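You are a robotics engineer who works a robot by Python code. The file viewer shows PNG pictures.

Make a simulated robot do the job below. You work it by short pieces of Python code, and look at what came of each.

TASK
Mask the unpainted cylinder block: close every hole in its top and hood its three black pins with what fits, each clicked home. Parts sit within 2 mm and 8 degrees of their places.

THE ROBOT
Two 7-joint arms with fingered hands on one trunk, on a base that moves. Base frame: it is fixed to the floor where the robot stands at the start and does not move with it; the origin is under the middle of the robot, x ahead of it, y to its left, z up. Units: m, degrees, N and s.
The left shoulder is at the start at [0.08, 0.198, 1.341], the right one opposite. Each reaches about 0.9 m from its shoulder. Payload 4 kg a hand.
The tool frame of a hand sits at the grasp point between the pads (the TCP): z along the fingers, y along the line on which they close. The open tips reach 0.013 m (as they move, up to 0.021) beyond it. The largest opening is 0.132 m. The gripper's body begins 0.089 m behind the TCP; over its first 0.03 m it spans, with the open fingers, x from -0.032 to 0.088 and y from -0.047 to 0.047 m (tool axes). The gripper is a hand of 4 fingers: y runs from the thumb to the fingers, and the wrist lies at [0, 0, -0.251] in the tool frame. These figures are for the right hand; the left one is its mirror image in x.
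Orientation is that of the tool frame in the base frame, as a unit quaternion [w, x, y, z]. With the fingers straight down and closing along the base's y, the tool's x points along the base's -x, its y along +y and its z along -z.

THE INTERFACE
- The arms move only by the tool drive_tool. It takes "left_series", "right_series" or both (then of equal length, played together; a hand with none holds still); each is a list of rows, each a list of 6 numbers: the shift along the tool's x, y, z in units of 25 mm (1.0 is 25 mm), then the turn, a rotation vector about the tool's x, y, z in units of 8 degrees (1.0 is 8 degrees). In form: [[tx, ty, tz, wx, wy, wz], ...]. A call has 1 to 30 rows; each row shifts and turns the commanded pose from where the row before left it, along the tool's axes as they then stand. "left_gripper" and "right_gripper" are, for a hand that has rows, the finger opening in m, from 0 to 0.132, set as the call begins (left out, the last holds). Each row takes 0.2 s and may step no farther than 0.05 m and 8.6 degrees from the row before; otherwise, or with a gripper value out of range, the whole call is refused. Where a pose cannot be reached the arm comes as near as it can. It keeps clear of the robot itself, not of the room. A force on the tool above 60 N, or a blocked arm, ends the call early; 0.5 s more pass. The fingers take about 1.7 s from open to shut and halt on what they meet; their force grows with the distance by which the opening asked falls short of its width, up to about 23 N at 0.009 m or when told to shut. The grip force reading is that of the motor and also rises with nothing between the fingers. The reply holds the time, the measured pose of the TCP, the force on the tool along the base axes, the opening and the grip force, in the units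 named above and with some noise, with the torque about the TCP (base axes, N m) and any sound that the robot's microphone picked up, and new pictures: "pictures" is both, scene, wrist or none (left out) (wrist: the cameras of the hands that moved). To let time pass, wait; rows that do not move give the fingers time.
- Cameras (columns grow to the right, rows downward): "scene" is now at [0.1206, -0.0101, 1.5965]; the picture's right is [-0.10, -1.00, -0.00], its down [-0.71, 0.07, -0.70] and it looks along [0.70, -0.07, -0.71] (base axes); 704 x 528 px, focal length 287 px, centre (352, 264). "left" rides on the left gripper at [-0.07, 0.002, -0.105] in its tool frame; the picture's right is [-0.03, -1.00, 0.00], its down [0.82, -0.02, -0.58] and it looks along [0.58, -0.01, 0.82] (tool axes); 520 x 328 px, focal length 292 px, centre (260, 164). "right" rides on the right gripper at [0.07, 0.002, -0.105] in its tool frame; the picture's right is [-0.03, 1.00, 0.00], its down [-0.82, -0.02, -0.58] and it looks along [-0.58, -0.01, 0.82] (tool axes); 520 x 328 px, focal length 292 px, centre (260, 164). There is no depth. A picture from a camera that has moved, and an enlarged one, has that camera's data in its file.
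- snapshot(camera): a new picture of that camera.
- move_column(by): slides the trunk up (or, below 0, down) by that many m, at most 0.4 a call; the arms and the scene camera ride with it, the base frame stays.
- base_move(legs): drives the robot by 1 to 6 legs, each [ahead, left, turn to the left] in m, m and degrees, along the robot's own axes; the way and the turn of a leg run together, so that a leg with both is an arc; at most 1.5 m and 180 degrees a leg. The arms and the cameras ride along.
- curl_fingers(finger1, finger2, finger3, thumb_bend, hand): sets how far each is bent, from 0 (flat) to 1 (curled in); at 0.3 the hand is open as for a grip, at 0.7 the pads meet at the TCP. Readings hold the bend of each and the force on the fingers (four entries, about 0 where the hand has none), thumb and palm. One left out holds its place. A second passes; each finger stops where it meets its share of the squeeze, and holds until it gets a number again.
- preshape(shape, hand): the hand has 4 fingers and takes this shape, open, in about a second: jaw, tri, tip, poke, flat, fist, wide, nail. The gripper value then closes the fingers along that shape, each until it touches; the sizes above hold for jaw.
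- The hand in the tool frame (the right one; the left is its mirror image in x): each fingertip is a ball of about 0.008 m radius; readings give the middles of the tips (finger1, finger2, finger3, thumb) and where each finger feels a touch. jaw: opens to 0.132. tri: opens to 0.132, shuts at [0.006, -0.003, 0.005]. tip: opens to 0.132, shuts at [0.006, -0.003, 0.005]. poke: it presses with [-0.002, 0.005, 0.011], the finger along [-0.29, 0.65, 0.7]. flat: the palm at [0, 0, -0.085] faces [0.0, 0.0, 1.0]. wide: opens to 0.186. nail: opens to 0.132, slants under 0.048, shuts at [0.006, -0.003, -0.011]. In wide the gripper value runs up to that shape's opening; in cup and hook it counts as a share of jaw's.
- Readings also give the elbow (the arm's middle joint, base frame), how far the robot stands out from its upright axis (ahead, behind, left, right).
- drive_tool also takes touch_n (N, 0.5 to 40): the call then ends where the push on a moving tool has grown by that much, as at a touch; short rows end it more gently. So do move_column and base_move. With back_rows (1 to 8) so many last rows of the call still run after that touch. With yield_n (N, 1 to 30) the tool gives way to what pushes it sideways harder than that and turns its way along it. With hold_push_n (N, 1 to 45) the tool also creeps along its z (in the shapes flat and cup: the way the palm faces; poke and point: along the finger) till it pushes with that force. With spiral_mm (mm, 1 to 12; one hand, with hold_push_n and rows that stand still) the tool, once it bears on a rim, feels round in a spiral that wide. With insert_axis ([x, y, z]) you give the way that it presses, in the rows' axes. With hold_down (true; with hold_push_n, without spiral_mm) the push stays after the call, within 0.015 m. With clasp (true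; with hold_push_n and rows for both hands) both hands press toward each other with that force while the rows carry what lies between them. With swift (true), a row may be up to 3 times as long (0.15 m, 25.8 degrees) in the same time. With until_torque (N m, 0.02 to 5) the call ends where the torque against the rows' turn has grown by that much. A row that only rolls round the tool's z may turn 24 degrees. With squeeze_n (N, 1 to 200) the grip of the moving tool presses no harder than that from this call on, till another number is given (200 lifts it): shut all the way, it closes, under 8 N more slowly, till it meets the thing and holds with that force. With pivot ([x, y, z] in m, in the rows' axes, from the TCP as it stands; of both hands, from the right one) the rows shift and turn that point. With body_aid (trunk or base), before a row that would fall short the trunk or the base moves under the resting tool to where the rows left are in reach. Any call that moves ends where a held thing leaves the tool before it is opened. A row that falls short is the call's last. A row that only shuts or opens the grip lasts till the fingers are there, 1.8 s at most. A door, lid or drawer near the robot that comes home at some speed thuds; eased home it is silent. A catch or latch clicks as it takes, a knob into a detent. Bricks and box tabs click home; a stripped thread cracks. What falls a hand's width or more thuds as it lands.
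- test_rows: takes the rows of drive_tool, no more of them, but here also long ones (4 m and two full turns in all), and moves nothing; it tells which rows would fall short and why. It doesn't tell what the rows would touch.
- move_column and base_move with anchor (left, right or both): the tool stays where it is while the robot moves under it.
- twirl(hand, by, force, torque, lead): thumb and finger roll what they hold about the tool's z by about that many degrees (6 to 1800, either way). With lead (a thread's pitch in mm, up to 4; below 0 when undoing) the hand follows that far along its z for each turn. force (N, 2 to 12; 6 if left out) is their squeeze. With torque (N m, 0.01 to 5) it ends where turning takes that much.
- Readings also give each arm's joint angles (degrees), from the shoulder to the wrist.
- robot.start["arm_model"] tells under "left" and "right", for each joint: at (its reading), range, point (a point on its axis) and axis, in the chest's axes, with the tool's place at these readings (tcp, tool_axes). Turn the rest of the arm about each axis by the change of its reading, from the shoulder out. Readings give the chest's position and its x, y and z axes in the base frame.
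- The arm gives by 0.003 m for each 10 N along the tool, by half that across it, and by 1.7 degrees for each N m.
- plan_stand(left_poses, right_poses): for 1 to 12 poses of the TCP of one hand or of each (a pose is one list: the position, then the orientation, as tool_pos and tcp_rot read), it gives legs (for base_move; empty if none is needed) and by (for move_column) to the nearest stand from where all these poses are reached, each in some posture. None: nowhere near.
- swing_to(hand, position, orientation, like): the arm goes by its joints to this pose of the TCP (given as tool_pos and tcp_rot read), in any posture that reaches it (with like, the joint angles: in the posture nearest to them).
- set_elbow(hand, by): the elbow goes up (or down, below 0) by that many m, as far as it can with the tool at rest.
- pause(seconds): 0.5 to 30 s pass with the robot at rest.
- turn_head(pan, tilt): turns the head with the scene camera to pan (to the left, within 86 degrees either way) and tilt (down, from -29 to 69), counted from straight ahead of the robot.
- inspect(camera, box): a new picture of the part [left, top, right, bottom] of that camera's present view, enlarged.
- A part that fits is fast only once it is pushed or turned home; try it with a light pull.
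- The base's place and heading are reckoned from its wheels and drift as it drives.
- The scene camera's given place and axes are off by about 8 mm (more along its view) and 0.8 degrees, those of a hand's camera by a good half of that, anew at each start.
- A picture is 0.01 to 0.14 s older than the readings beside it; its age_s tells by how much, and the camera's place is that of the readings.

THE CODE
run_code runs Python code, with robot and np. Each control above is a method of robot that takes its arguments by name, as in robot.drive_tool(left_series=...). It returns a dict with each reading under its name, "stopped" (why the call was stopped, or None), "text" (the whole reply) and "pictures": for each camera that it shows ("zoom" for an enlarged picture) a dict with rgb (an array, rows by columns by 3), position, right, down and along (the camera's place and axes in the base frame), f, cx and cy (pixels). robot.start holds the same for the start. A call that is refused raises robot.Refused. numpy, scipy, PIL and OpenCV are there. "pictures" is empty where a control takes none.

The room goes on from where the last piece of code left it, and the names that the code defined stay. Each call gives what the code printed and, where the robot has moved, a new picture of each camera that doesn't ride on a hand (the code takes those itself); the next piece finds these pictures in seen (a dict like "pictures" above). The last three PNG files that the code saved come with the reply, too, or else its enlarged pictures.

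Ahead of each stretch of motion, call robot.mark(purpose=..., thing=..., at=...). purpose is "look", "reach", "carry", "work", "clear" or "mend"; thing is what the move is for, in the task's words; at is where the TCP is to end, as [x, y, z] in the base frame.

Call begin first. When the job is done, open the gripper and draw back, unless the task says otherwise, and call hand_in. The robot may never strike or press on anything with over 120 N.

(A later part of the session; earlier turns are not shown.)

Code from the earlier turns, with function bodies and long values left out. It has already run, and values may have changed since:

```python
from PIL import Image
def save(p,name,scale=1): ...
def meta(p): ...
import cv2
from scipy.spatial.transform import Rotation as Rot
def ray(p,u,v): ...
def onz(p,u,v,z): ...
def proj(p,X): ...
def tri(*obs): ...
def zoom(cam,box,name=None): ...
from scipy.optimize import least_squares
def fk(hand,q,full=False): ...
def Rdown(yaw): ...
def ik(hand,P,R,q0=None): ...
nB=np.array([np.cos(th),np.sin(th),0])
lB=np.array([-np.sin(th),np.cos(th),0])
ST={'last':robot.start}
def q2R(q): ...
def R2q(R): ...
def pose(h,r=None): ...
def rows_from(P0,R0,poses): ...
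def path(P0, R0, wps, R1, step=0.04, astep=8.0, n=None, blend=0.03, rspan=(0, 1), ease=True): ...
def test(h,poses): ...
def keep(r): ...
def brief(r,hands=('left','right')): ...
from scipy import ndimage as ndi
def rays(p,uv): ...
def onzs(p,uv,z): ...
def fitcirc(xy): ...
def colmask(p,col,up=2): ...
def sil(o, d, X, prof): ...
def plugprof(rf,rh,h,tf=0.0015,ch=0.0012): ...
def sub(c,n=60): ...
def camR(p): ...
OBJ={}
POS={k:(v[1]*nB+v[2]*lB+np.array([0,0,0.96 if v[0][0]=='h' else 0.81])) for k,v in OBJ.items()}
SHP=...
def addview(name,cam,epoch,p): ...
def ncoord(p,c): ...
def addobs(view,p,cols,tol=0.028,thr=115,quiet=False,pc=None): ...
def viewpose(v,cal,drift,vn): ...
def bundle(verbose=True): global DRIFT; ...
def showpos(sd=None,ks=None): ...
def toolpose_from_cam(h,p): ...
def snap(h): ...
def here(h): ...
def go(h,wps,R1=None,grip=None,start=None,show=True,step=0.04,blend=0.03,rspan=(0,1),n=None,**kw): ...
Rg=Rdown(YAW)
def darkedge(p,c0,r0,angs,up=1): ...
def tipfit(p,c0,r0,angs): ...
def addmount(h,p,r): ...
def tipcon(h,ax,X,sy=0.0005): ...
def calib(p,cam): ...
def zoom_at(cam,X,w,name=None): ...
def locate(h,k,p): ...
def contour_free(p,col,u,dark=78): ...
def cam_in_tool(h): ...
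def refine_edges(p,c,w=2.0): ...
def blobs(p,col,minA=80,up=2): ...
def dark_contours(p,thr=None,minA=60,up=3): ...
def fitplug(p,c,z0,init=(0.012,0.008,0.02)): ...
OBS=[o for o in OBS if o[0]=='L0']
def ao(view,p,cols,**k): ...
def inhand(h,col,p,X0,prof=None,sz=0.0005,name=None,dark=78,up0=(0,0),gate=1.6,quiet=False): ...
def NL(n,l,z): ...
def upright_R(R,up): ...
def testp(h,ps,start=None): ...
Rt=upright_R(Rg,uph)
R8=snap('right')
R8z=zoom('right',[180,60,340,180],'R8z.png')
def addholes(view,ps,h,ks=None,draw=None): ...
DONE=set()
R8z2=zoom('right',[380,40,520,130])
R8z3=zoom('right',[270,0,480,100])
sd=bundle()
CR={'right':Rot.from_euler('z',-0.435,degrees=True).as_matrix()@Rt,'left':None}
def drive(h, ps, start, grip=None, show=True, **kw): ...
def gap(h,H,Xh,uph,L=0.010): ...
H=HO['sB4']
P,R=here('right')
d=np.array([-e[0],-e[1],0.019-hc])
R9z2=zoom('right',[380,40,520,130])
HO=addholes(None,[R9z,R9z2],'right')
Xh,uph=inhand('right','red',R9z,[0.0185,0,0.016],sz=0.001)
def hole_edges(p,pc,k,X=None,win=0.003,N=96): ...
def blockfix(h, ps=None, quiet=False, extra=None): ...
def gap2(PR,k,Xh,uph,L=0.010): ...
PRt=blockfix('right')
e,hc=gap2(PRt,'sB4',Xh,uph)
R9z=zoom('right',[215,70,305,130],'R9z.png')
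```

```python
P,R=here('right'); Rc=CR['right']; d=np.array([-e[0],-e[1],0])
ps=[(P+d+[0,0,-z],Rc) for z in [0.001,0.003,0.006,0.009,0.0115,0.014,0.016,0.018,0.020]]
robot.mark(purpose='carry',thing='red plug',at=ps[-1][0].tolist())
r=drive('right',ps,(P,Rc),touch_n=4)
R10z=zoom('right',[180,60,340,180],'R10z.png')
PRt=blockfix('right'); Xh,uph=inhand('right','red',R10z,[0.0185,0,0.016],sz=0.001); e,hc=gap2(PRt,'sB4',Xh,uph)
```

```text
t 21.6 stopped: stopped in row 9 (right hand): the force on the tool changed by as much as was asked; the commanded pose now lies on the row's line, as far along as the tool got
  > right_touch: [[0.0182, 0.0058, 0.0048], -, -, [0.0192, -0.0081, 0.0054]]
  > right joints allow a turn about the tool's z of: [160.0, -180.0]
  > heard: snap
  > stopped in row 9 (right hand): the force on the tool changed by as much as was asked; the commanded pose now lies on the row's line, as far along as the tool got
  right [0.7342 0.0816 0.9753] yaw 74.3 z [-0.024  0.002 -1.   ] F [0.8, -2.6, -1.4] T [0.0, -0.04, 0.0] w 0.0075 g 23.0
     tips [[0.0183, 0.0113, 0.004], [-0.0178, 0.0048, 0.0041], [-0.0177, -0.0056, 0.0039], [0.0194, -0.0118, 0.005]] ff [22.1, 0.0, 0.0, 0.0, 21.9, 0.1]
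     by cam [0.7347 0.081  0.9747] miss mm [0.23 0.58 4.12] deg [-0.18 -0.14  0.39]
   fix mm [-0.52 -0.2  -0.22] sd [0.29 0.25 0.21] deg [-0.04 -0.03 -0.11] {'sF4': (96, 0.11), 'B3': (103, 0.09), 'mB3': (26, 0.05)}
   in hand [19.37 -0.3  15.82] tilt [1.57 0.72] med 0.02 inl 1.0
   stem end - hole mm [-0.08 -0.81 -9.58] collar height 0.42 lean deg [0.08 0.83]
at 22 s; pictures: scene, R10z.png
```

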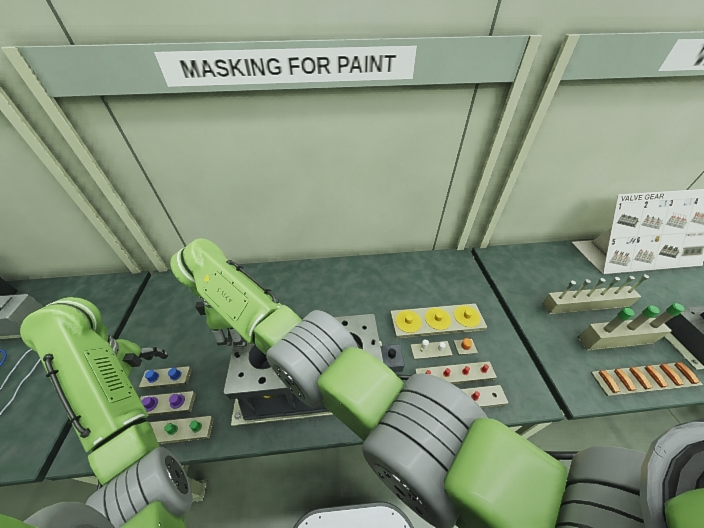

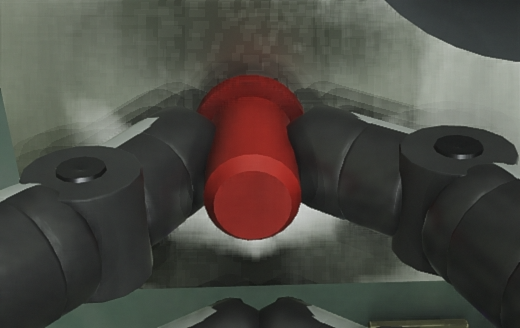

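```python
P,R=here('right'); Rc=CR['right']
ps=[(P+[0,0,z],Rc) for z in [0.0005,0.001,0.0015,0.002,0.0025]]+[(P+[0,0,0.0025],Rc)]*2
robot.mark(purpose='work',thing='red plug',at=ps[-1][0].tolist())
r=drive('right',ps,(P,Rc),touch_n=2.5)
R11z=zoom('right',[180,60,340,180],'R11z.png')
PRt=blockfix('right'); Xh,uph=inhand('right','red',R11z,[0.0185,0,0.016],sz=0.001); e,hc=gap2(PRt,'sB4',Xh,uph)
```

```text
t 23.4 stopped: stopped in row 6 (right hand): the force on the tool changed by as much as was asked; the commanded pose now lies on the row's line, as far along as the tool got
  > right_touch: [[0.0186, 0.0061, 0.0059], -, -, [0.0189, -0.0084, 0.0038]]
  > right joints allow a turn about the tool's z of: [160.0, -180.0]
  > stopped in row 6 (right hand): the force on the tool changed by as much as was asked; the commanded pose now lies on the row's line, as far along as the tool got
  right [0.7341 0.0817 0.9753] yaw 74.3 z [-0.024  0.005 -1.   ] F [-0.5, -1.3, 0.1] T [-0.03, 0.0, 0.04] w 0.0075 g 23.2
     tips [[0.0183, 0.0113, 0.004], [-0.0178, 0.0048, 0.0041], [-0.0177, -0.0056, 0.0039], [0.0194, -0.0118, 0.005]] ff [22.6, 0.0, 0.1, 0.0, 21.8, 0.0]
     by cam [0.7346 0.0811 0.9747] miss mm [-0.07  0.07 -2.48] deg [-0.1  -0.18  0.43]
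   fix mm [-0.56 -0.19 -0.27] sd [0.3  0.26 0.22] deg [-0.05 -0.04 -0.11] {'sF4': (96, 0.11), 'B3': (84, 0.09), 'mB3': (26, 0.04)}
   in hand [19.55 -0.38 15.79] tilt [1.58 1.2 ] med 0.022 inl 1.0
   stem end - hole mm [-0.12 -0.98 -9.63] collar height 0.37 lean deg [0.14 1.21]
at 23 s; pictures: scene, R11z.png
```

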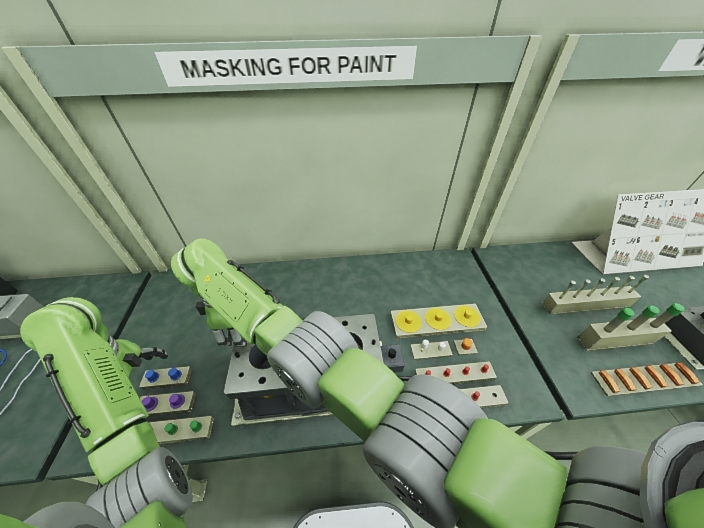

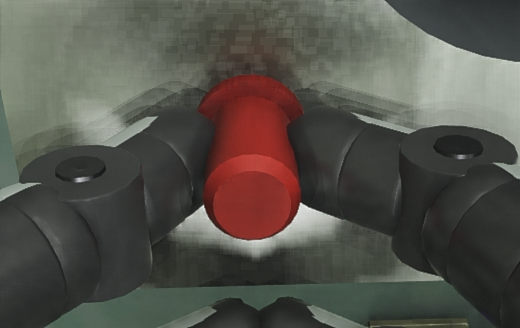

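```python
DONE.add('sB4'); FIX={'right':PRt}
ZT=1.012
def reach_rows(h,start,wps,Rt,still=1,step=0.045,blend=0.05,tail=(0.012,0.005),rspan=(0.1,0.8)):
    # flowing path whose last stretch is a short, slow vertical descent
    P,R=start; T=np.array(wps[-1])
    ps=[(P,R)]*still+path(P,R,list(wps[:-1])+[T+[0,0,tail[0]]],Rt,step=step,blend=blend,rspan=rspan)
    ps+=[(T+[0,0,z],Rt) for z in list(tail[1:])+[0]]
    return ps
def fetch_red(k,P0):
    h='right'; T=POS[k]+[0,0,0.0165]-Rg@np.array([0.018,0,0])
    n0=P0@nB; l0=P0@lB
    wps=[np.r_[P0[:2],ZT+0.004],NL(n0,-0.16,ZT),T+[0,0,0.075],T]
    ps=reach_rows(h,(P0,CR[h]),wps,Rg,blend=0.05)
    t=testp(h,ps[1:]); print(len(ps),t)
    if 'every row' not in t: return None
    robot.mark(purpose='reach',thing='red plug',at=T.tolist())
    return drive(h,ps,(P0,CR[h]),grip=0.028)
def see_in_tray(h,k,name=None):
    col=OBJ[k][0]; P,R=here(h); X0=R.T@(POS[k]-P)
    p=zoom(h,[175,55,345,185],name)
    X,up=inhand(h,col,p,X0,sz=0.004,gate=2.5)
    # the plug stands upright: refit with that known
    o,Rc=cam_in_tool(h); q=Rc.T@(X-[0,0,0.012]-o); u=np.array([p['cx']+p['f']*q[0]/q[2],p['cy']+p['f']*q[1]/q[2]])
    c,ok=contour_free(p,col,u); d=ncoord(p,sub(c[ok],min(200,ok.sum())))@Rc.T@R.T; prof=plugprof(*SHP[col])
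    s=least_squares(lambda v:sil(R@o,d,v,prof)*1000,R@X,x_scale=0.001,loss='cauchy',f_scale=0.12)
    Xt=R.T@s.x; print('   upright fit',(Xt*1000).round(2),'expected',(X0*1000).round(2),'med',np.median(np.abs(s.fun)).round(3))
    return Xt
r=fetch_red('r3',PRt[0])
Xt=see_in_tray('right','r3','t.png')
```

```text
22 every row is in reach
t 29.6 stopped: None
  > right joints allow a turn about the tool's z of: [240.0, -110.0]
  right [ 0.4363 -0.4463  0.8187] yaw 74.7 z [-0.    -0.003 -1.   ] F [0.3, 0.2, 0.5] T [0.0, 0.02, -0.01] w 0.0286 g 0.2
     tips [[0.0185, 0.0212, 0.0048], [-0.0181, 0.0221, 0.005], [-0.018, -0.0224, 0.0045], [0.0183, -0.0225, 0.0049]] ff [0.0, 0.1, 0.0, 0.0, 0.0, 0.0]
     by cam [ 0.437  -0.4477  0.817 ] miss mm [ 4.13 -2.58  2.45] deg [0.01 0.01 0.41]
   in hand [16.75  4.34 17.64] tilt [-0.13 -1.21] med 0.025 inl 0.98
   upright fit [16.4   4.3  18.84] expected [16.6   4.78 18.94] med 0.047
at 30 s; pictures: scene, t.png
```

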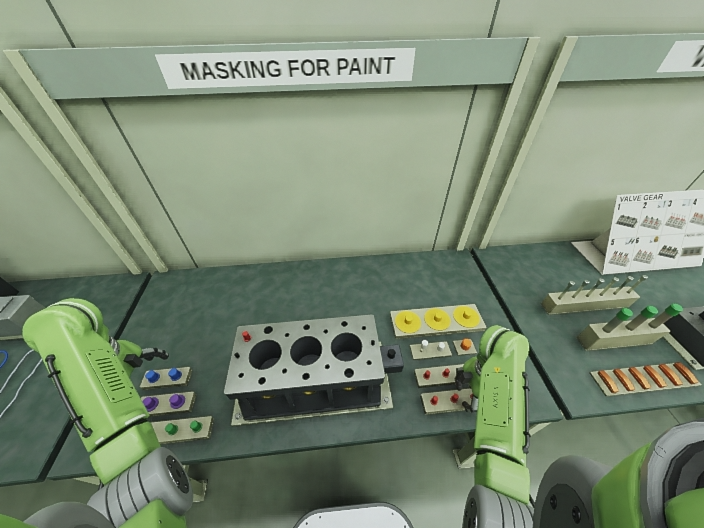

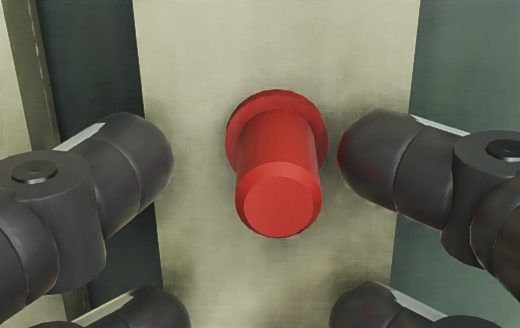

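```python
CR['right']=Rot.from_euler('z',0.25,degrees=True).as_matrix()@CR['right']
GZ={'red':0.016}
def grab(h,k,Xt,want,thing,shut=0.0,extra=2):
    P,R=here(h); Rc=CR[h]; dt=Xt-np.array(want); d=R@dt
    Ptrue=POS[k]-R@Xt
    robot.mark(purpose='reach',thing=thing,at=(Ptrue+d).tolist())
    if np.linalg.norm(dt[:2])>0.0018:
        drive(h,[(P+d,Rc)],(P,Rc),show=False); ps=[(P,Rc)]*extra
    elif np.linalg.norm(dt)>0.0008: ps=[(P+d,Rc)]*(1+extra)
    else: ps=[(P,Rc)]*extra; d=0*d
    r=drive(h,ps,(P,Rc),grip=shut,show=False)
    print('   grip t',r['time_s'],r['stopped'],'ff',r[h+'_finger forces'],'F',r[h+'_ft_force'],'tips',r[h+'_fingertips'],[l for l in r['text'].split('\n') if 'heard' in l])
    return Ptrue+d
def carry_red(k,P0,Xh,uph):
    h='right'; Rt=upright_R(Rg,uph); T=POS[k]+[0,0,0.021]-Rt@Xh
    n1=T@nB
    wps=[P0+[0,0,0.07],NL(n1,-0.18,ZT),np.r_[(T-0.035*lB)[:2],ZT-0.004],T]
    ps=[(P0+[0,0,0.005],CR[h]),(P0+[0,0,0.016],CR[h])]
    ps+=path(*ps[-1],wps,Rt,blend=0.05,step=0.047,rspan=(0.1,0.8))
    t=testp(h,ps); print(len(ps),t)
    if 'every row' not in t: return None
    robot.mark(purpose='carry',thing='red plug',at=T.tolist())
    return drive(h,ps,(P0,CR[h]))
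P0=grab('right','r3',Xt,[0.018,0,0.016],'red plug')
p=zoom('right',[180,60,340,180]); Xh,uph=inhand('right','red',p,[0.018,0,0.016],sz=0.002)
r=carry_red('sF4',P0,Xh,uph)
p=zoom('right',[180,60,340,180],'t.png'); PRt=blockfix('right'); Xh,uph=inhand('right','red',p,Xh,sz=0.001); e,hc=gap2(PRt,'sF4',Xh,uph)
save(snap('right'),'R.png',2)
```

```text
grip t 31.8 None ff [11.9, 0.0, 0.0, 0.1, 11.6, 0.1] F [-0.5, 0.2, 0.3] tips [[0.0177, 0.0118, 0.005], [-0.0182, 0.0051, 0.0039], [-0.0174, -0.0055, 0.0039], [0.0175, -0.012, 0.0043]] []
   in hand [18.87  0.29 15.23] tilt [ 1.13 -0.83] med 0.023 inl 0.92
19 every row is in reach
t 34.5 stopped: None
  > right_touch: [[0.0187, 0.0063, 0.0049], -, -, [0.0195, -0.0069, 0.0052]]
  > right hand out of reach, approached as far as the arm can: row 9 (row 9: joint 3, 6 at its end (1 is at the shoulder); short by 0.011 m and 0.0 degrees)
  > right joints allow a turn about the tool's z of: [240.0, -100.0]
  right [ 0.5231 -0.288   1.0063] yaw 74.6 z [-0.004 -0.005 -1.   ] F [-0.3, -0.1, 0.3] T [0.0, 0.0, 0.02] w 0.0061 g 10.3
     tips [[0.0177, 0.0118, 0.005], [-0.0182, 0.0051, 0.0039], [-0.0174, -0.0055, 0.0039], [0.0177, -0.0109, 0.0051]] ff [17.6, 0.1, 0.0, 0.1, 15.8, 0.1]
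     by cam [ 0.5219 -0.289   1.0074] miss mm [-120.49 -395.93   13.16] deg [ 0.22 -0.98  0.28]
   fix mm [ 0.18  0.61 -0.7 ] sd [0.2  0.17 0.42] deg [ 0.18 -0.1   0.05] {'sF1': (95, 0.07), 'sF2': (96, 0.1), 'B1': (118, 0.21), 'mF1': (96, 0.09), 'B2': (74, 0.27), 'mF2': (60, 0.08)}
   in hand [19.62  0.67 15.38] tilt [ 2.42 -1.27] med 0.028 inl 0.89
   stem end - hole mm [-119.94 -395.42   23.35] collar height 33.35 lean deg [-2.43 -0.49]
at 35 s; pictures: scene, t.png, R.png
```

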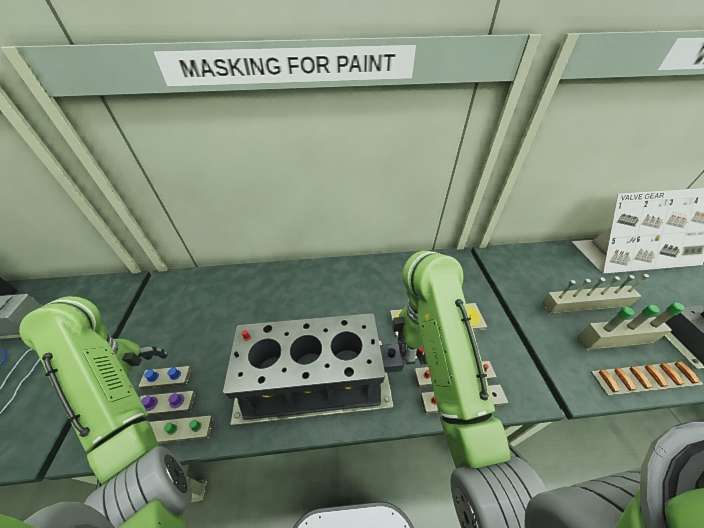

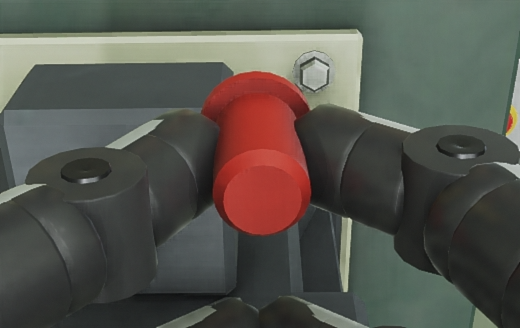

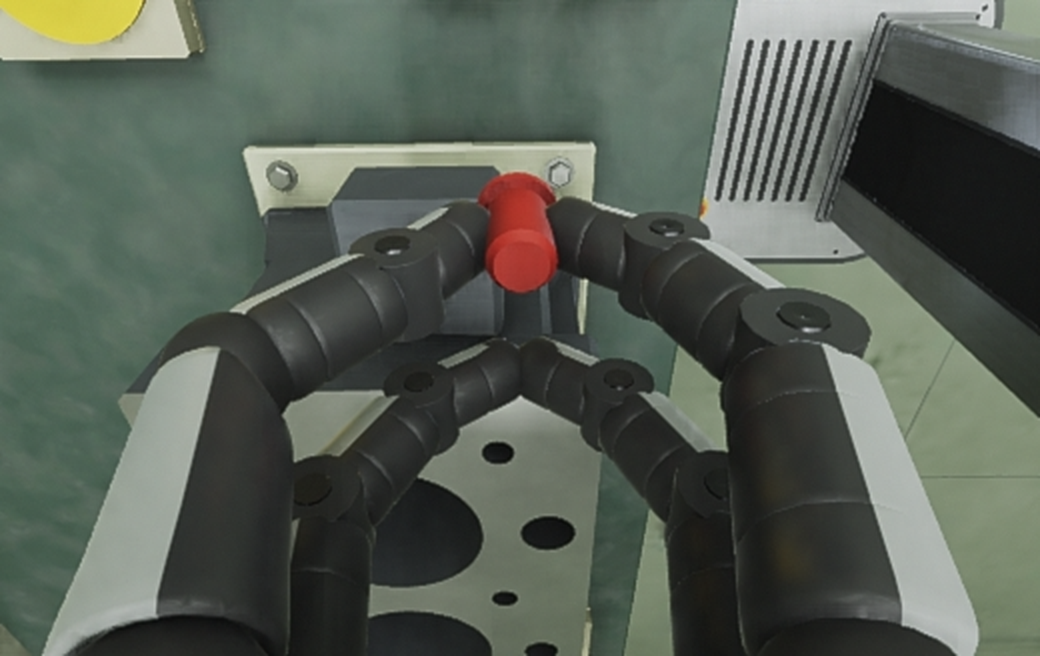

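```python
P,R=here('right'); Rnow=R
robot.mark(purpose='carry',thing='red plug',at=(P+[0,0,0.04]).tolist())
r=keep(robot.move_column(by=0.04)); brief(r,['right']); print(r['right_joint angles'],r['chest position'])
PRt=blockfix('right'); p=zoom('right',[180,60,340,180]); Xh,uph=inhand('right','red',p,Xh,sz=0.001)
P0=PRt[0]; k='sF4'; Rt=upright_R(Rg,uph); T=POS[k]+[0,0,0.021]-Rt@Xh
CR['right']=PRt[1]
ps=path(P0,CR['right'],[np.r_[(T-0.035*lB)[:2],ZT-0.004],T],Rt,blend=0.05,step=0.047)
print(testp('right',ps))
robot.mark(purpose='carry',thing='red plug',at=T.tolist())
r=drive('right',ps,(P0,CR['right'])); print(r['right_joint angles'])
p=zoom('right',[180,60,340,180],'t.png'); PRt=blockfix('right'); Xh,uph=inhand('right','red',p,Xh,sz=0.001); e,hc=gap2(PRt,'sF4',Xh,uph)
```

```text
t 35.6 stopped: None
  > right_touch: [[0.0194, 0.0065, 0.005], -, -, [0.0185, -0.007, 0.0051]]
  right [ 0.5218 -0.2869  1.0466] yaw 74.6 z [-0.004 -0.005 -1.   ] F [0.2, 0.2, -0.3] T [0.0, -0.01, 0.0] w 0.0052 g 10.7
     tips [[0.0177, 0.0118, 0.005], [-0.0182, 0.0051, 0.0039], [-0.018, -0.0068, 0.004], [0.0177, -0.0119, 0.005]] ff [10.1, 0.0, 0.1, 0.1, 9.8, 0.0]
[-5.6, -39.1, 95.6, 61.6, 105.2, 164.1, -70.3] [0.172, -0.0072, 1.3809]
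   fix mm [-1.05 -0.8   0.49] sd [0.17 0.14 0.27] deg [ 0.02 -0.05 -0.03] {'sF2': (96, 0.1), 'sF3': (96, 0.09), 'sB3': (16, 0.05), 'B1': (121, 0.2), 'mF1': (96, 0.1), 'B2': (130, 0.24), 'mF2': (96, 0.11), 'B3': (42, 0.32)}
   in hand [19.9   0.68 15.37] tilt [-0.68  0.92] med 0.027 inl 0.98
every row is in reach
t 38.4 stopped: None
  > right_touch: [[0.0192, 0.008, 0.0049], -, -, [0.0189, -0.0063, 0.0042]]
  > right joints allow a turn about the tool's z of: [170.0, -180.0]
  right [0.6402 0.1096 0.9925] yaw 74.5 z [ 0.017  0.001 -1.   ] F [-0.5, 0.2, -0.5] T [-0.02, -0.01, 0.0] w 0.0064 g 10.8
     tips [[0.0177, 0.0118, 0.005], [-0.0182, 0.0051, 0.0039], [-0.0183, -0.0052, 0.0043], [0.0178, -0.0106, 0.0036]] ff [19.5, 0.0, 0.0, 0.0, 19.1, 0.0]
     by cam [0.6416 0.1082 0.993 ] miss mm [-0.85  0.72 -1.94] deg [-0.4  -0.06  0.11]
[-53.0, 28.4, 39.6, 35.9, 132.9, 129.3, 5.3]
   fix mm [-0.6   0.68 -0.24] sd [0.33 0.34 0.44] deg [ 0.02  0.03 -0.06] {'sF4': (47, 0.07), 'B3': (99, 0.09)}
   in hand [20.12  0.7  15.65] tilt [4.73 0.49] med 0.034 inl 0.96
   stem end - hole mm [-0.56  0.83  8.73] collar height 18.68 lean deg [-5.34  1.43]
at 38 s; pictures: scene, t.png
```

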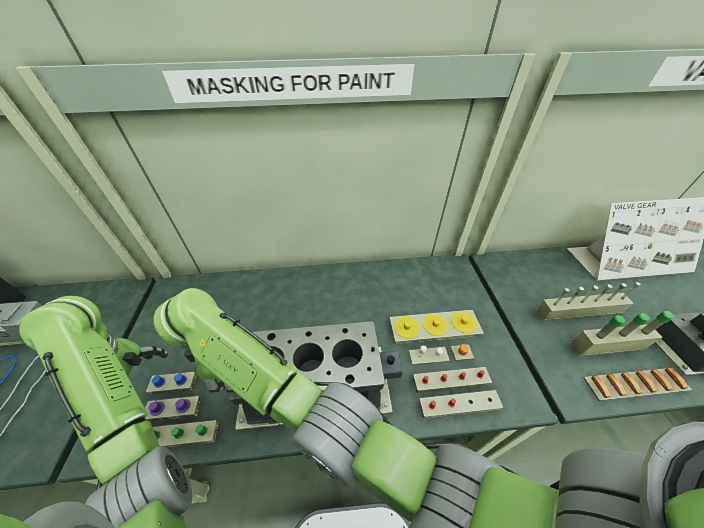

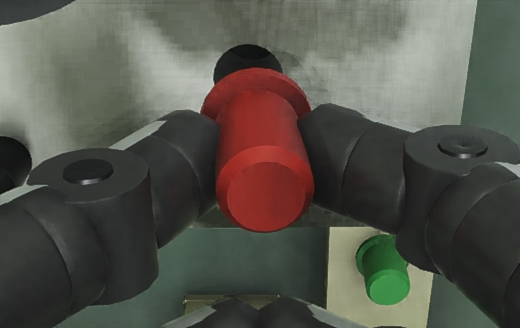

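```python
p=zoom('right',[180,60,340,180]); inhand('right','red',p,Xh,sz=0.001)
P,R=here('right'); Rc=CR['right']; d=np.array([-e[0],-e[1],0])
robot.mark(purpose='carry',thing='red plug',at=(P+d).tolist())
r=drive('right',[(P+d,Rc)]*2,(P,Rc),squeeze_n=10)
p=zoom('right',[180,60,340,180],'t.png'); PRt=blockfix('right'); Xh,uph=inhand('right','red',p,Xh,sz=0.001); e,hc=gap2(PRt,'sF4',Xh,uph)
p=zoom('right',[180,60,340,180]); inhand('right','red',p,Xh,sz=0.001)
```

```text
in hand [20.08  0.69 15.88] tilt [5.02 1.18] med 0.033 inl 0.95
t 40.0 stopped: None
  > right_touch: [[0.0196, 0.0074, 0.0044], -, -, [0.0186, -0.0069, 0.0044]]
  > right joints allow a turn about the tool's z of: [170.0, -180.0]
  right [0.6426 0.1092 0.9913] yaw 74.5 z [ 0.018  0.006 -1.   ] F [-0.5, -0.4, -0.7] T [-0.03, 0.01, 0.01] w 0.0062 g 4.8
     tips [[0.0177, 0.0118, 0.005], [-0.018, 0.0058, 0.0043], [-0.0177, -0.007, 0.0049], [0.0186, -0.0119, 0.0056]] ff [4.2, 0.0, 0.1, 0.0, 4.3, 0.0]
     by cam [0.6424 0.1072 0.9925] miss mm [ 0.2  -0.13 -0.49] deg [-0.32 -0.09  0.1 ]
   fix mm [ 0.15  0.41 -0.  ] sd [0.33 0.34 0.43] deg [ 0.02  0.03 -0.08] {'sF4': (37, 0.05), 'B3': (99, 0.09)}
   in hand [20.07  0.63 15.83] tilt [ -1.51 -16.75] med 0.033 inl 0.93
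   stem end - hole mm [0.83 2.84 8.67] collar height 18.22 lean deg [ -3.96 -16.69]
   in hand [20.24  0.52 16.02] tilt [ 3.38 -3.91] med 0.035 inl 0.94
at 40 s; pictures: scene, t.png
```

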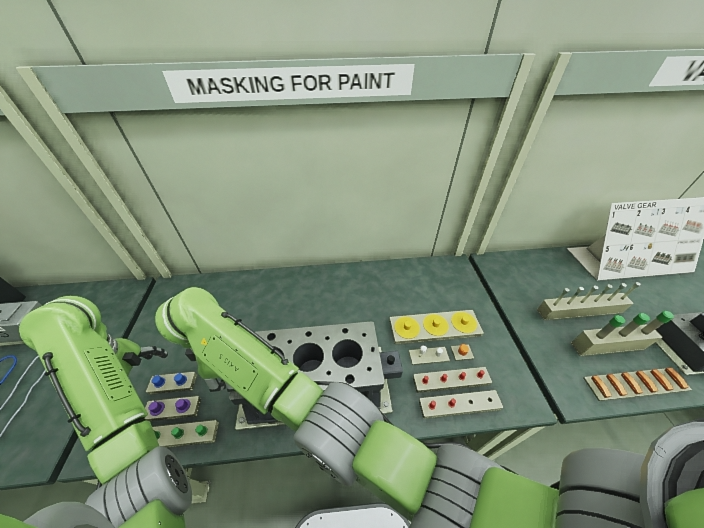

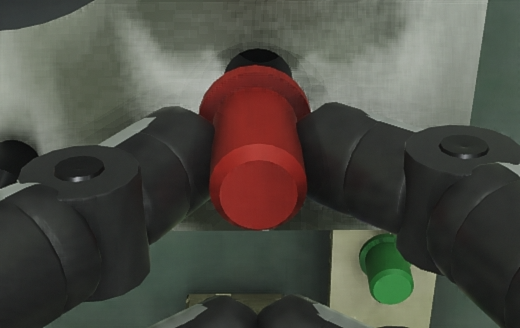

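```python
def free_rays(h,p,col,X0,tips=None,rt=0.0092):
    o,Rc=cam_in_tool(h); q=Rc.T@(np.array(X0)-[0,0,0.012]-o); u=np.array([p['cx']+p['f']*q[0]/q[2],p['cy']+p['f']*q[1]/q[2]])
    c,_=contour_free(p,col,u,0); d=ncoord(p,c)@Rc.T; dn=d/np.linalg.norm(d,axis=1)[:,None]; ok=np.ones(len(c),bool)
    for t in (tips if tips is not None else ST['last'][h+'_fingertips']):
        t=np.array(t); s=np.sign(t[1])
        for k in [0,0.005,0.01]:
            ok&=np.linalg.norm(np.cross(t+[0,s*k*0.8,-k*0.6]-o,dn),axis=1)>rt
    i=np.where(ok)[0]; i=i[np.linspace(0,len(i)-1,min(240,len(i))).astype(int)]
    return o,c[i],d[i]
def inhand(h,col,p,X0,prof=None,sz=0.0005,name=None,up0=(0,0),gate=1.6,quiet=False):
    prof=plugprof(*SHP[col]) if prof is None else prof
    o,cc,d=free_rays(h,p,col,X0); F=np.diag([1.,-1,-1])
    def res(v,d):
        Rp=Rot.from_rotvec([v[3],v[4],0]).as_matrix()@F
        return sil(Rp.T@(o-v[:3]),d@Rp,np.zeros(3),prof)*1000
    v=np.array([*X0,*up0])
    for g_,fs in [(gate*2,0.5),(gate,0.25),(0.5,0.1)]:
        dd=d[np.abs(res(v,d))<g_]
        v=least_squares(lambda v:np.r_[res(v,dd),[(v[2]-X0[2])/sz*0.08]*25],v,x_scale=[0.001]*3+[0.03]*2,loss='cauchy',f_scale=fs).x
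    e=res(v,d); up=Rot.from_rotvec([v[3],v[4],0]).apply([0,0,-1.])
    if name:
        im=np.asarray(p['rgb']).astype(np.uint8).copy(); im=cv2.resize(im,None,fx=2,fy=2,interpolation=cv2.INTER_CUBIC)
        for a,b in zip(cc,e): cv2.circle(im,(int(a[0]*2),int(a[1]*2)),1,(0,255,255) if abs(b)<0.2 else (255,0,255),-1)
        Image.fromarray(im).save(name)
    if not quiet: print('   in hand',(v[:3]*1000).round(2),'tilt',np.degrees(v[3:]).round(2),'med',np.median(np.abs(e)).round(3),'inl',(np.abs(e)<0.2).mean().round(2))
    return v[:3],up
p=zoom('right',[180,60,340,180]); Xh,uph=inhand('right','red',p,Xh,sz=0.001,name='t.png'); PRt=blockfix('right'); e,hc=gap2(PRt,'sF4',Xh,uph)
p=zoom('right',[180,60,340,180]); _=inhand('right','red',p,Xh,sz=0.001)
```

```text
in hand [20.37  0.59 15.92] tilt [ 0.94 -1.63] med 0.04 inl 0.89
   fix mm [ 0.15  0.41 -0.  ] sd [0.32 0.34 0.43] deg [ 0.02  0.02 -0.08] {'sF4': (37, 0.06), 'B3': (99, 0.09)}
   stem end - hole mm [ 0.5  -0.09  8.14] collar height 18.12 lean deg [-2.32 -1.71]
   in hand [20.35  0.58 16.02] tilt [ 0.98 -1.56] med 0.038 inl 0.88
at 40 s; pictures: t.png
```

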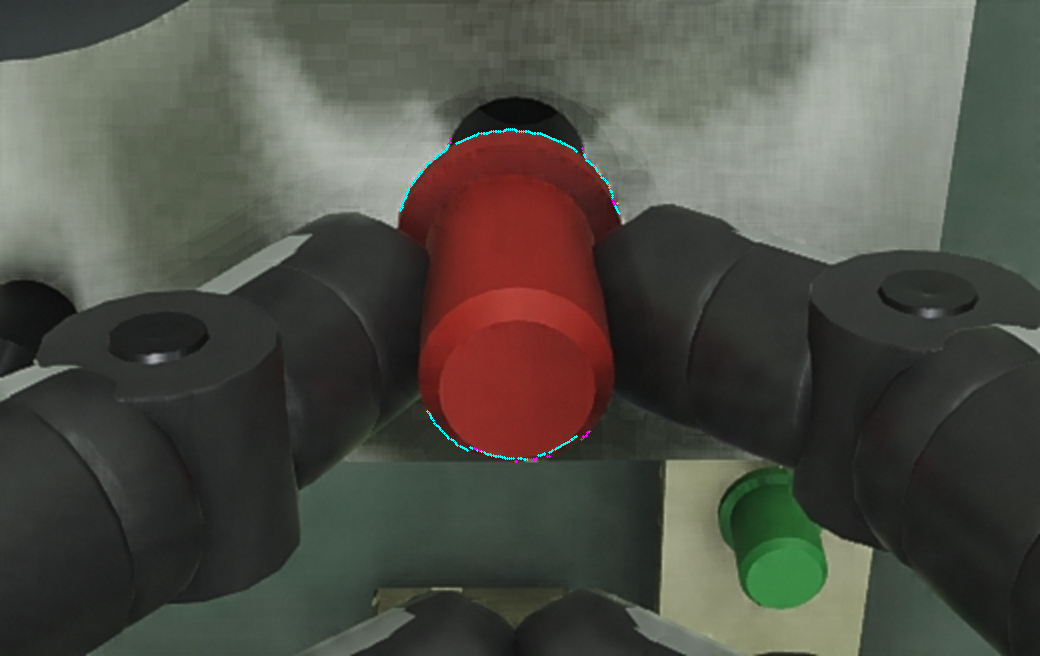

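```python
def heard(r): return [l for l in r['text'].split('\n') if l.startswith('heard')]
def insert(h,k,PRt,Xh,uph,thing,touch=4.5,L=0.010,over=0.002,**kw):
    P,R=PRt; Rc=CR[h]; Rn=upright_R(R,uph); dR=Rn@R.T
    if np.degrees(np.linalg.norm(Rot.from_matrix(dR).as_rotvec()))<0.8: Rn=R; dR=np.eye(3)
    hc=(P+R@Xh-POS[k])[2]; end=Xh-uph*L
    def at(z): return POS[k]+[0,0,z-L]-Rn@end
    zs=[hc-0.001]+list(np.linspace(hc-0.004,0.0045,max(2,int(np.ceil((hc-0.0085)/0.0036))+1)))+list(np.arange(0.0025,-over-1e-4,-0.0015))+[-over]
    ps=[(at(z),dR@Rc) for z in zs]
    robot.mark(purpose='carry',thing=thing,at=at(0).tolist())
    r=drive(h,ps,(P,Rc),touch_n=touch,show=False,**kw)
    print('   insert t',r['time_s'],len(ps),'rows;',r['stopped'],heard(r),'F',r[h+'_ft_force'],'ff',r[h+'_finger forces'])
    return r
def pull(h,thing,touch=2.5,dist=0.003):
    P,R=here(h); Rc=CR[h]
    ps=[(P+[0,0,z],Rc) for z in np.linspace(dist/4,dist,4)]+[(P+[0,0,dist],Rc)]*2
    robot.mark(purpose='work',thing=thing,at=ps[-1][0].tolist())
    r=drive(h,ps,(P,Rc),touch_n=touch,show=False)
    print('   pull t',r['time_s'],r['stopped'],heard(r),'F',r[h+'_ft_force'],[l for l in r['text'].split('\n') if h+'_mean' in l])
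    return r
def look(h,col,k,Xh,name=None,L=0.010,box=(180,60,340,180)):
    p=zoom(h,box); Xh,uph=inhand(h,col,p,Xh,sz=0.001,name=name); PRt=blockfix(h); e,hc=gap2(PRt,k,Xh,uph,L); return PRt,Xh,uph,e,hc
r=insert('right','sF4',PRt,Xh,uph,'red plug',squeeze_n=16)
PRt,Xh,uph,e,hc=look('right','red','sF4',Xh,'t.png')
if heard(r) and hc<0.0015:
    r=pull('right','red plug'); PRt,Xh,uph,e,hc=look('right','red','sF4',Xh,'t.png')
```

```text
insert t 42.6 10 rows; stopped in row 10 (right hand): the force on the tool changed by as much as was asked; the commanded pose now lies on the row's line, as far along as the tool got ['heard: snap'] F [0.2, 0.1, -0.4] ff [12.3, 0.0, 0.0, 0.0, 11.7, 0.0]
   in hand [19.99  0.66 15.98] tilt [ 0.86 -2.02] med 0.028 inl 0.9
   fix mm [-0.23 -0.47  0.32] sd [0.41 0.36 0.68] deg [-0.01 -0.   -0.  ] {'B3': (103, 0.07)}
   stem end - hole mm [ 0.03 -0.16 -9.38] collar height 0.62 lean deg [-0.09 -0.39]
   pull t 43.9 stopped in row 4 (right hand): the force on the tool changed by as much as was asked; the commanded pose now lies on the row's line, as far along as the tool got [] F [0.7, 2.2, -1.3] []
   in hand [19.83  0.57 16.06] tilt [ 0.83 -2.11] med 0.027 inl 0.9
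   fix mm [-0.29 -0.49  0.48] sd [0.41 0.36 0.67] deg [-0.01 -0.   -0.  ] {'B3': (104, 0.07)}
   stem end - hole mm [ 0.   -0.2  -9.12] collar height 0.88 lean deg [-0.15 -0.59]
at 44 s; pictures: scene, t.png
```

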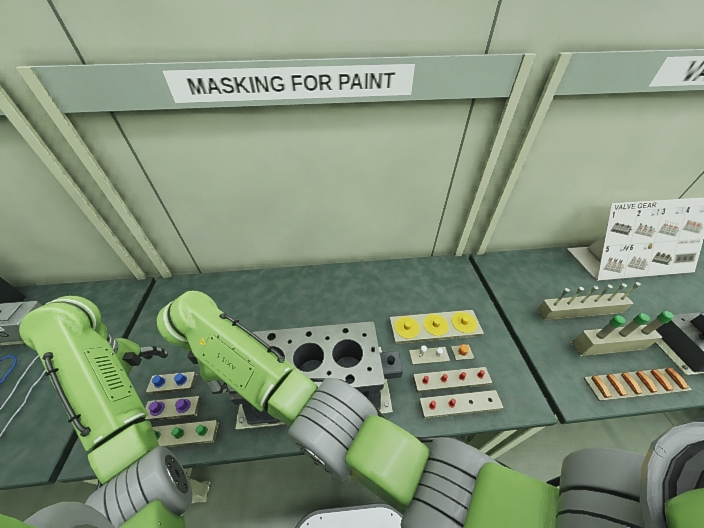

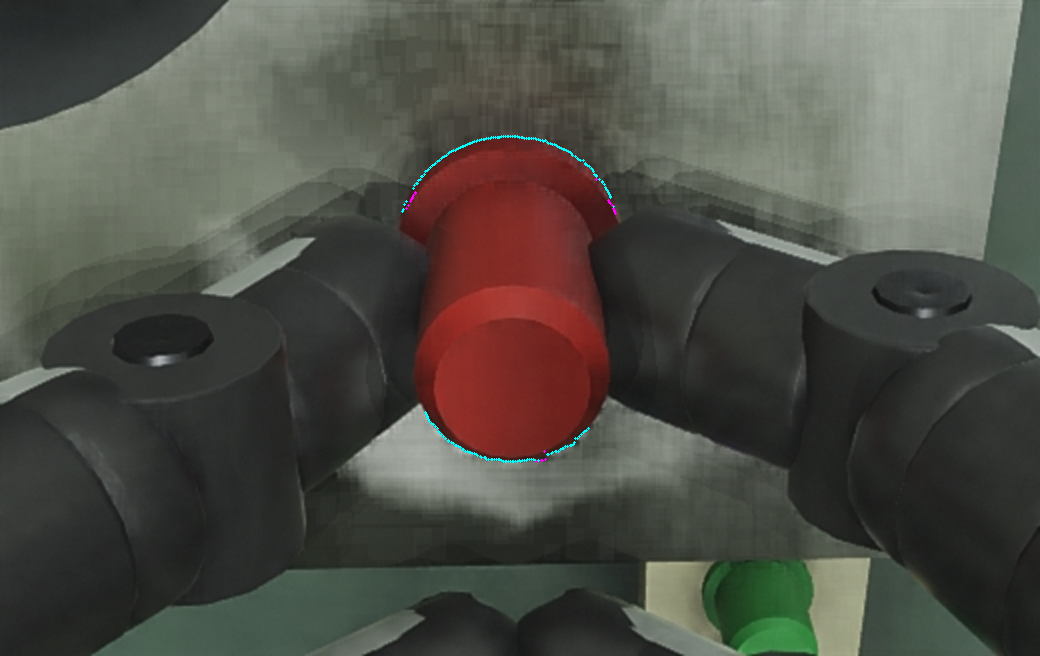

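```python
DONE.add('sF4')
def fetch_red(k,PR):
    h='right'; P0=PR[0]; CR[h]=PR[1]; T=POS[k]+[0,0,0.0155]-Rg@np.array([0.0175,0,0])
    wps=[np.r_[P0[:2],ZT+0.004],NL(P0@nB,-0.16,ZT),T+[0,0,0.075],T]
    ps=reach_rows(h,(P0,CR[h]),wps,Rg,blend=0.05,step=0.047)
    t=testp(h,ps[1:]); print(len(ps),t)
    assert 'every row' in t
    robot.mark(purpose='reach',thing='red plug',at=T.tolist())
    r=drive(h,ps,(P0,CR[h]),grip=0.031,show=False); arrived(h,r,T); return r
def arrived(h,r,T):
    P,R=here(h); print('   t',r['time_s'],r['stopped'],heard(r),'miss',((P-T)*1000).round(1),'F',r[h+'_ft_force'],'ff',r[h+'_finger forces'],'g',r[h+'_grip_force'],[l for l in r['text'].split('\n') if 'reach' in l])
    assert r['stopped'] is None and np.linalg.norm(P-T)<0.009
def see_in_tray(h,k,name=None,box=(175,55,345,185)):
    col=OBJ[k][0]; P,R=here(h); X0=R.T@(POS[k]-P); p=zoom(h,box,name)
    o,c,d=free_rays(h,p,col,X0); d=d@R.T; prof=plugprof(*SHP[col]); v=R@X0
    for g_,fs in [(4,0.6),(1.5,0.25),(0.5,0.1)]:
        dd=d[np.abs(sil(R@o,d,v,prof))<g_/1000]
        v=least_squares(lambda v:sil(R@o,dd,v,prof)*1000,v,x_scale=0.001,loss='cauchy',f_scale=fs).x
    e=np.abs(sil(R@o,d,v,prof))*1000; Xt=R.T@v
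    print('   in tray',(Xt*1000).round(2),'expected',(X0*1000).round(2),'med',np.median(e).round(3),'inl',(e<0.2).mean().round(2))
    assert np.linalg.norm(Xt-X0)<0.005 and (e<0.2).mean()>0.45
    return Xt
def carry_red(k,P0,Xh,uph):
    h='right'; Rt=upright_R(Rg,uph); T=POS[k]+[0,0,0.021]-Rt@Xh; CR[h]=here(h)[1]
    wps=[P0+[0,0,0.07],NL(T@nB,-0.17,ZT),np.r_[(T-0.035*lB)[:2],ZT-0.004],T]
    ps=[(P0+[0,0,0.005],CR[h]),(P0+[0,0,0.016],CR[h])]
    ps+=path(*ps[-1],wps,Rt,blend=0.05,step=0.047,rspan=(0.1,0.8))
    t=testp(h,ps); print(len(ps),t); assert 'every row' in t
    robot.mark(purpose='carry',thing='red plug',at=T.tolist())
    r=drive(h,ps,(P0,CR[h]),show=False); arrived(h,r,T); return r
def red_to_hover(src,dst,PR):
    fetch_red(src,PR); Xt=see_in_tray('right',src)
    P0=grab('right',src,Xt,[0.0175,0,0.0155],'red plug')
    Xh,uph=inhand('right','red',zoom('right',[180,60,340,180]),[0.018,0,0.0155],sz=0.002)
    carry_red(dst,P0,Xh,uph)
    return look('right','red',dst,Xh,'t.png')
PRt,Xh,uph,e,hc=red_to_hover('r8','sB3',PRt)
```

```text
21 every row is in reach
   t 50.0 None [] miss [0.5 0.3 0.7] F [0.7, 0.3, 0.5] ff [0.0, 0.0, 0.0, 0.1, 0.1, 0.0] g 0.0 []
   in tray [17.87  1.28 17.12] expected [18.05  0.38 16.08] med 0.058 inl 0.96
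   grip t 51.1 None ff [2.7, 0.1, 0.0, 0.1, 1.5, 0.0] F [-1.0, 0.0, 2.5] tips [[0.0181, 0.0143, 0.0053], [-0.0181, 0.0123, 0.0053], [-0.0186, -0.0136, 0.0054], [0.0185, -0.0142, 0.0063]] []
   in hand [17.66  1.01 15.4 ] tilt [-0.03 -1.05] med 0.02 inl 0.96
17 every row is in reach
   t 55.0 None [] miss [ 1.6  0.7 -2.2] F [0.4, 0.6, -0.1] ff [13.3, 0.0, 0.0, 0.0, 13.3, 0.1] g 15.9 []
   in hand [16.97  1.06 15.46] tilt [0.99 0.15] med 0.024 inl 0.98
   fix mm [-0.88  0.44  0.11] sd [0.19 0.17 0.14] deg [-0.11  0.01  0.01] {'sF3': (83, 0.11), 'sB3': (51, 0.07), 'B2': (76, 0.13), 'B3': (75, 0.16), 'mF3': (85, 0.12), 'mB3': (31, 0.06)}
   stem end - hole mm [0.97 1.27 8.77] collar height 18.76 lean deg [-0.75  1.66]
at 55 s; pictures: scene, t.png
```

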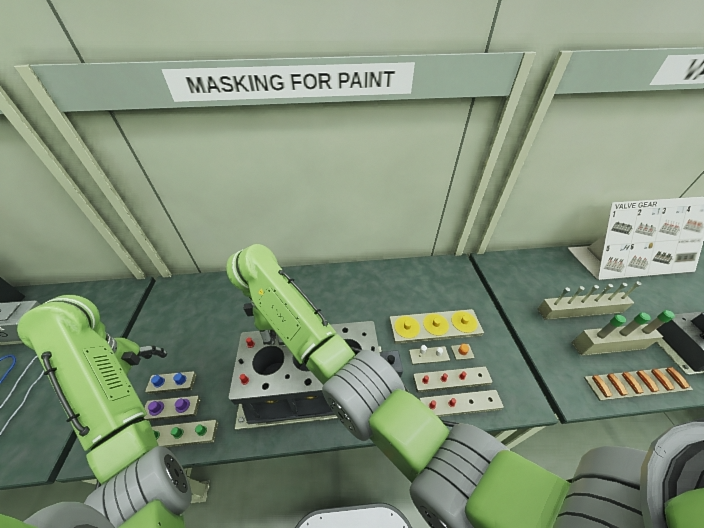

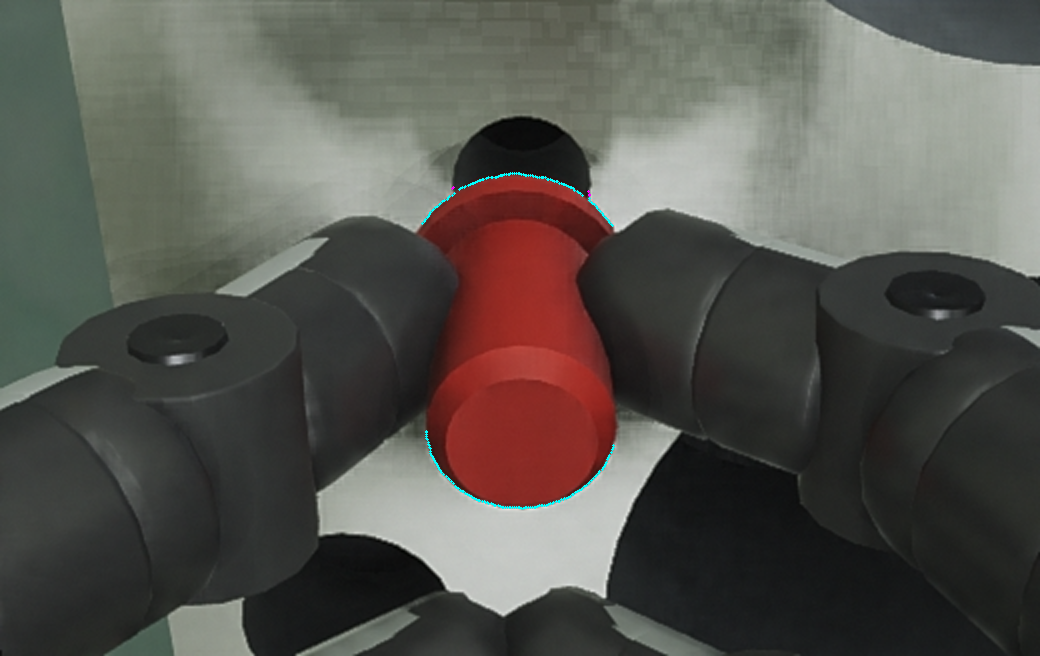

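```python
def finish(h,col,k,PRt,Xh,uph,thing,name='f.png',**kw):
    r=insert(h,k,PRt,Xh,uph,thing,**kw)
    PRt,Xh,uph,e,hc=look(h,col,k,Xh,name)
    assert any('snap' in s or 'click' in s for s in heard(r)) and hc<0.0018, 'not home'
    r=pull(h,thing); PRt,Xh,uph,e,hc2=look(h,col,k,Xh,name)
    assert r['stopped'] and hc2<0.0018 and hc2-hc<0.0009, 'pull failed'
    DONE.add(k); return PRt
def red_to_hover(src,dst,PR):
    fetch_red(src,PR); Xt=see_in_tray('right',src)
    P0=grab('right',src,Xt,[0.0179,0,0.016],'red plug',extra=3)
    Xh,uph=inhand('right','red',zoom('right',[180,60,340,180]),[0.018,0,0.0155],sz=0.002)
    carry_red(dst,P0,Xh,uph)
    return look('right','red',dst,Xh,'t.png')
PRt=finish('right','red','sB3',PRt,Xh,uph,'red plug')
PRt,Xh,uph,e,hc=red_to_hover('r2','sF3',PRt)
```

```text
insert t 57.5 10 rows; stopped in row 10 (right hand): the force on the tool changed by as much as was asked; the commanded pose now lies on the row's line, as far along as the tool got ['heard: snap'] F [-1.0, -3.4, -0.5] ff [14.8, 0.1, 0.0, 0.0, 14.4, 0.0]
   in hand [16.8   1.06 15.53] tilt [ 0.96 -1.3 ] med 0.027 inl 0.98
   fix mm [-1.8  -0.44  0.13] sd [0.29 0.17 0.24] deg [ 0.07 -0.14 -0.12] {'sF3': (96, 0.12), 'B2': (107, 0.1), 'B3': (73, 0.18), 'mF3': (83, 0.12)}
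   stem end - hole mm [-0.16 -0.28 -8.24] collar height 1.76 lean deg [-0.44 -1.55]
   pull t 58.9 stopped in row 4 (right hand): the force on the tool changed by as much as was asked; the commanded pose now lies on the row's line, as far along as the tool got [] F [-1.4, -0.6, -0.6] []
   in hand [16.7   1.1  15.56] tilt [ 0.96 -1.32] med 0.033 inl 0.95
   fix mm [-1.67 -0.4   0.12] sd [0.29 0.16 0.24] deg [ 0.06 -0.13 -0.11] {'sF3': (96, 0.11), 'B2': (103, 0.1), 'B3': (71, 0.21), 'mF3': (96, 0.12)}
   stem end - hole mm [-0.14 -0.26 -8.21] collar height 1.79 lean deg [-0.46 -1.64]
18 every row is in reach
   t 63.9 None [] miss [-0.9  0.4  2.8] F [0.2, -0.4, 1.3] ff [0.0, 0.0, 0.1, 0.0, 0.0, 0.0] g 0.0 []
   in tray [17.23 -1.55 17.2 ] expected [17.54 -1.08 18.31] med 0.053 inl 0.95
   grip t 65.2 None ff [0.6, 0.0, 0.0, 0.0, 0.6, 0.0] F [0.1, -0.1, 0.1] tips [[0.0179, 0.0149, 0.0052], [-0.0185, 0.0048, 0.0043], [-0.0182, -0.0118, 0.0054], [0.0176, -0.0128, 0.0044]] []
   in hand [18.18  1.48 15.13] tilt [ 0.74 -1.54] med 0.033 inl 0.88
16 every row is in reach
   t 68.9 None [] miss [ 1.7  2.  -5.5] F [-1.0, -0.1, 0.9] ff [13.0, 0.1, 0.0, 0.0, 12.5, 0.1] g 7.5 []
   in hand [17.61  1.5  15.  ] tilt [ 1.16 -0.33] med 0.028 inl 0.92
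   fix mm [-0.77  0.6   1.97] sd [0.16 0.23 0.2 ] deg [-0.05 -0.02 -0.08] {'sF3': (53, 0.08), 'B2': (99, 0.15), 'B3': (73, 0.4), 'mF3': (55, 0.08), 'mB3': (68, 0.09)}
   stem end - hole mm [1.19 2.75 7.58] collar height 17.58 lean deg [0.04 1.34]
at 69 s; pictures: scene, f.png, t.png
```

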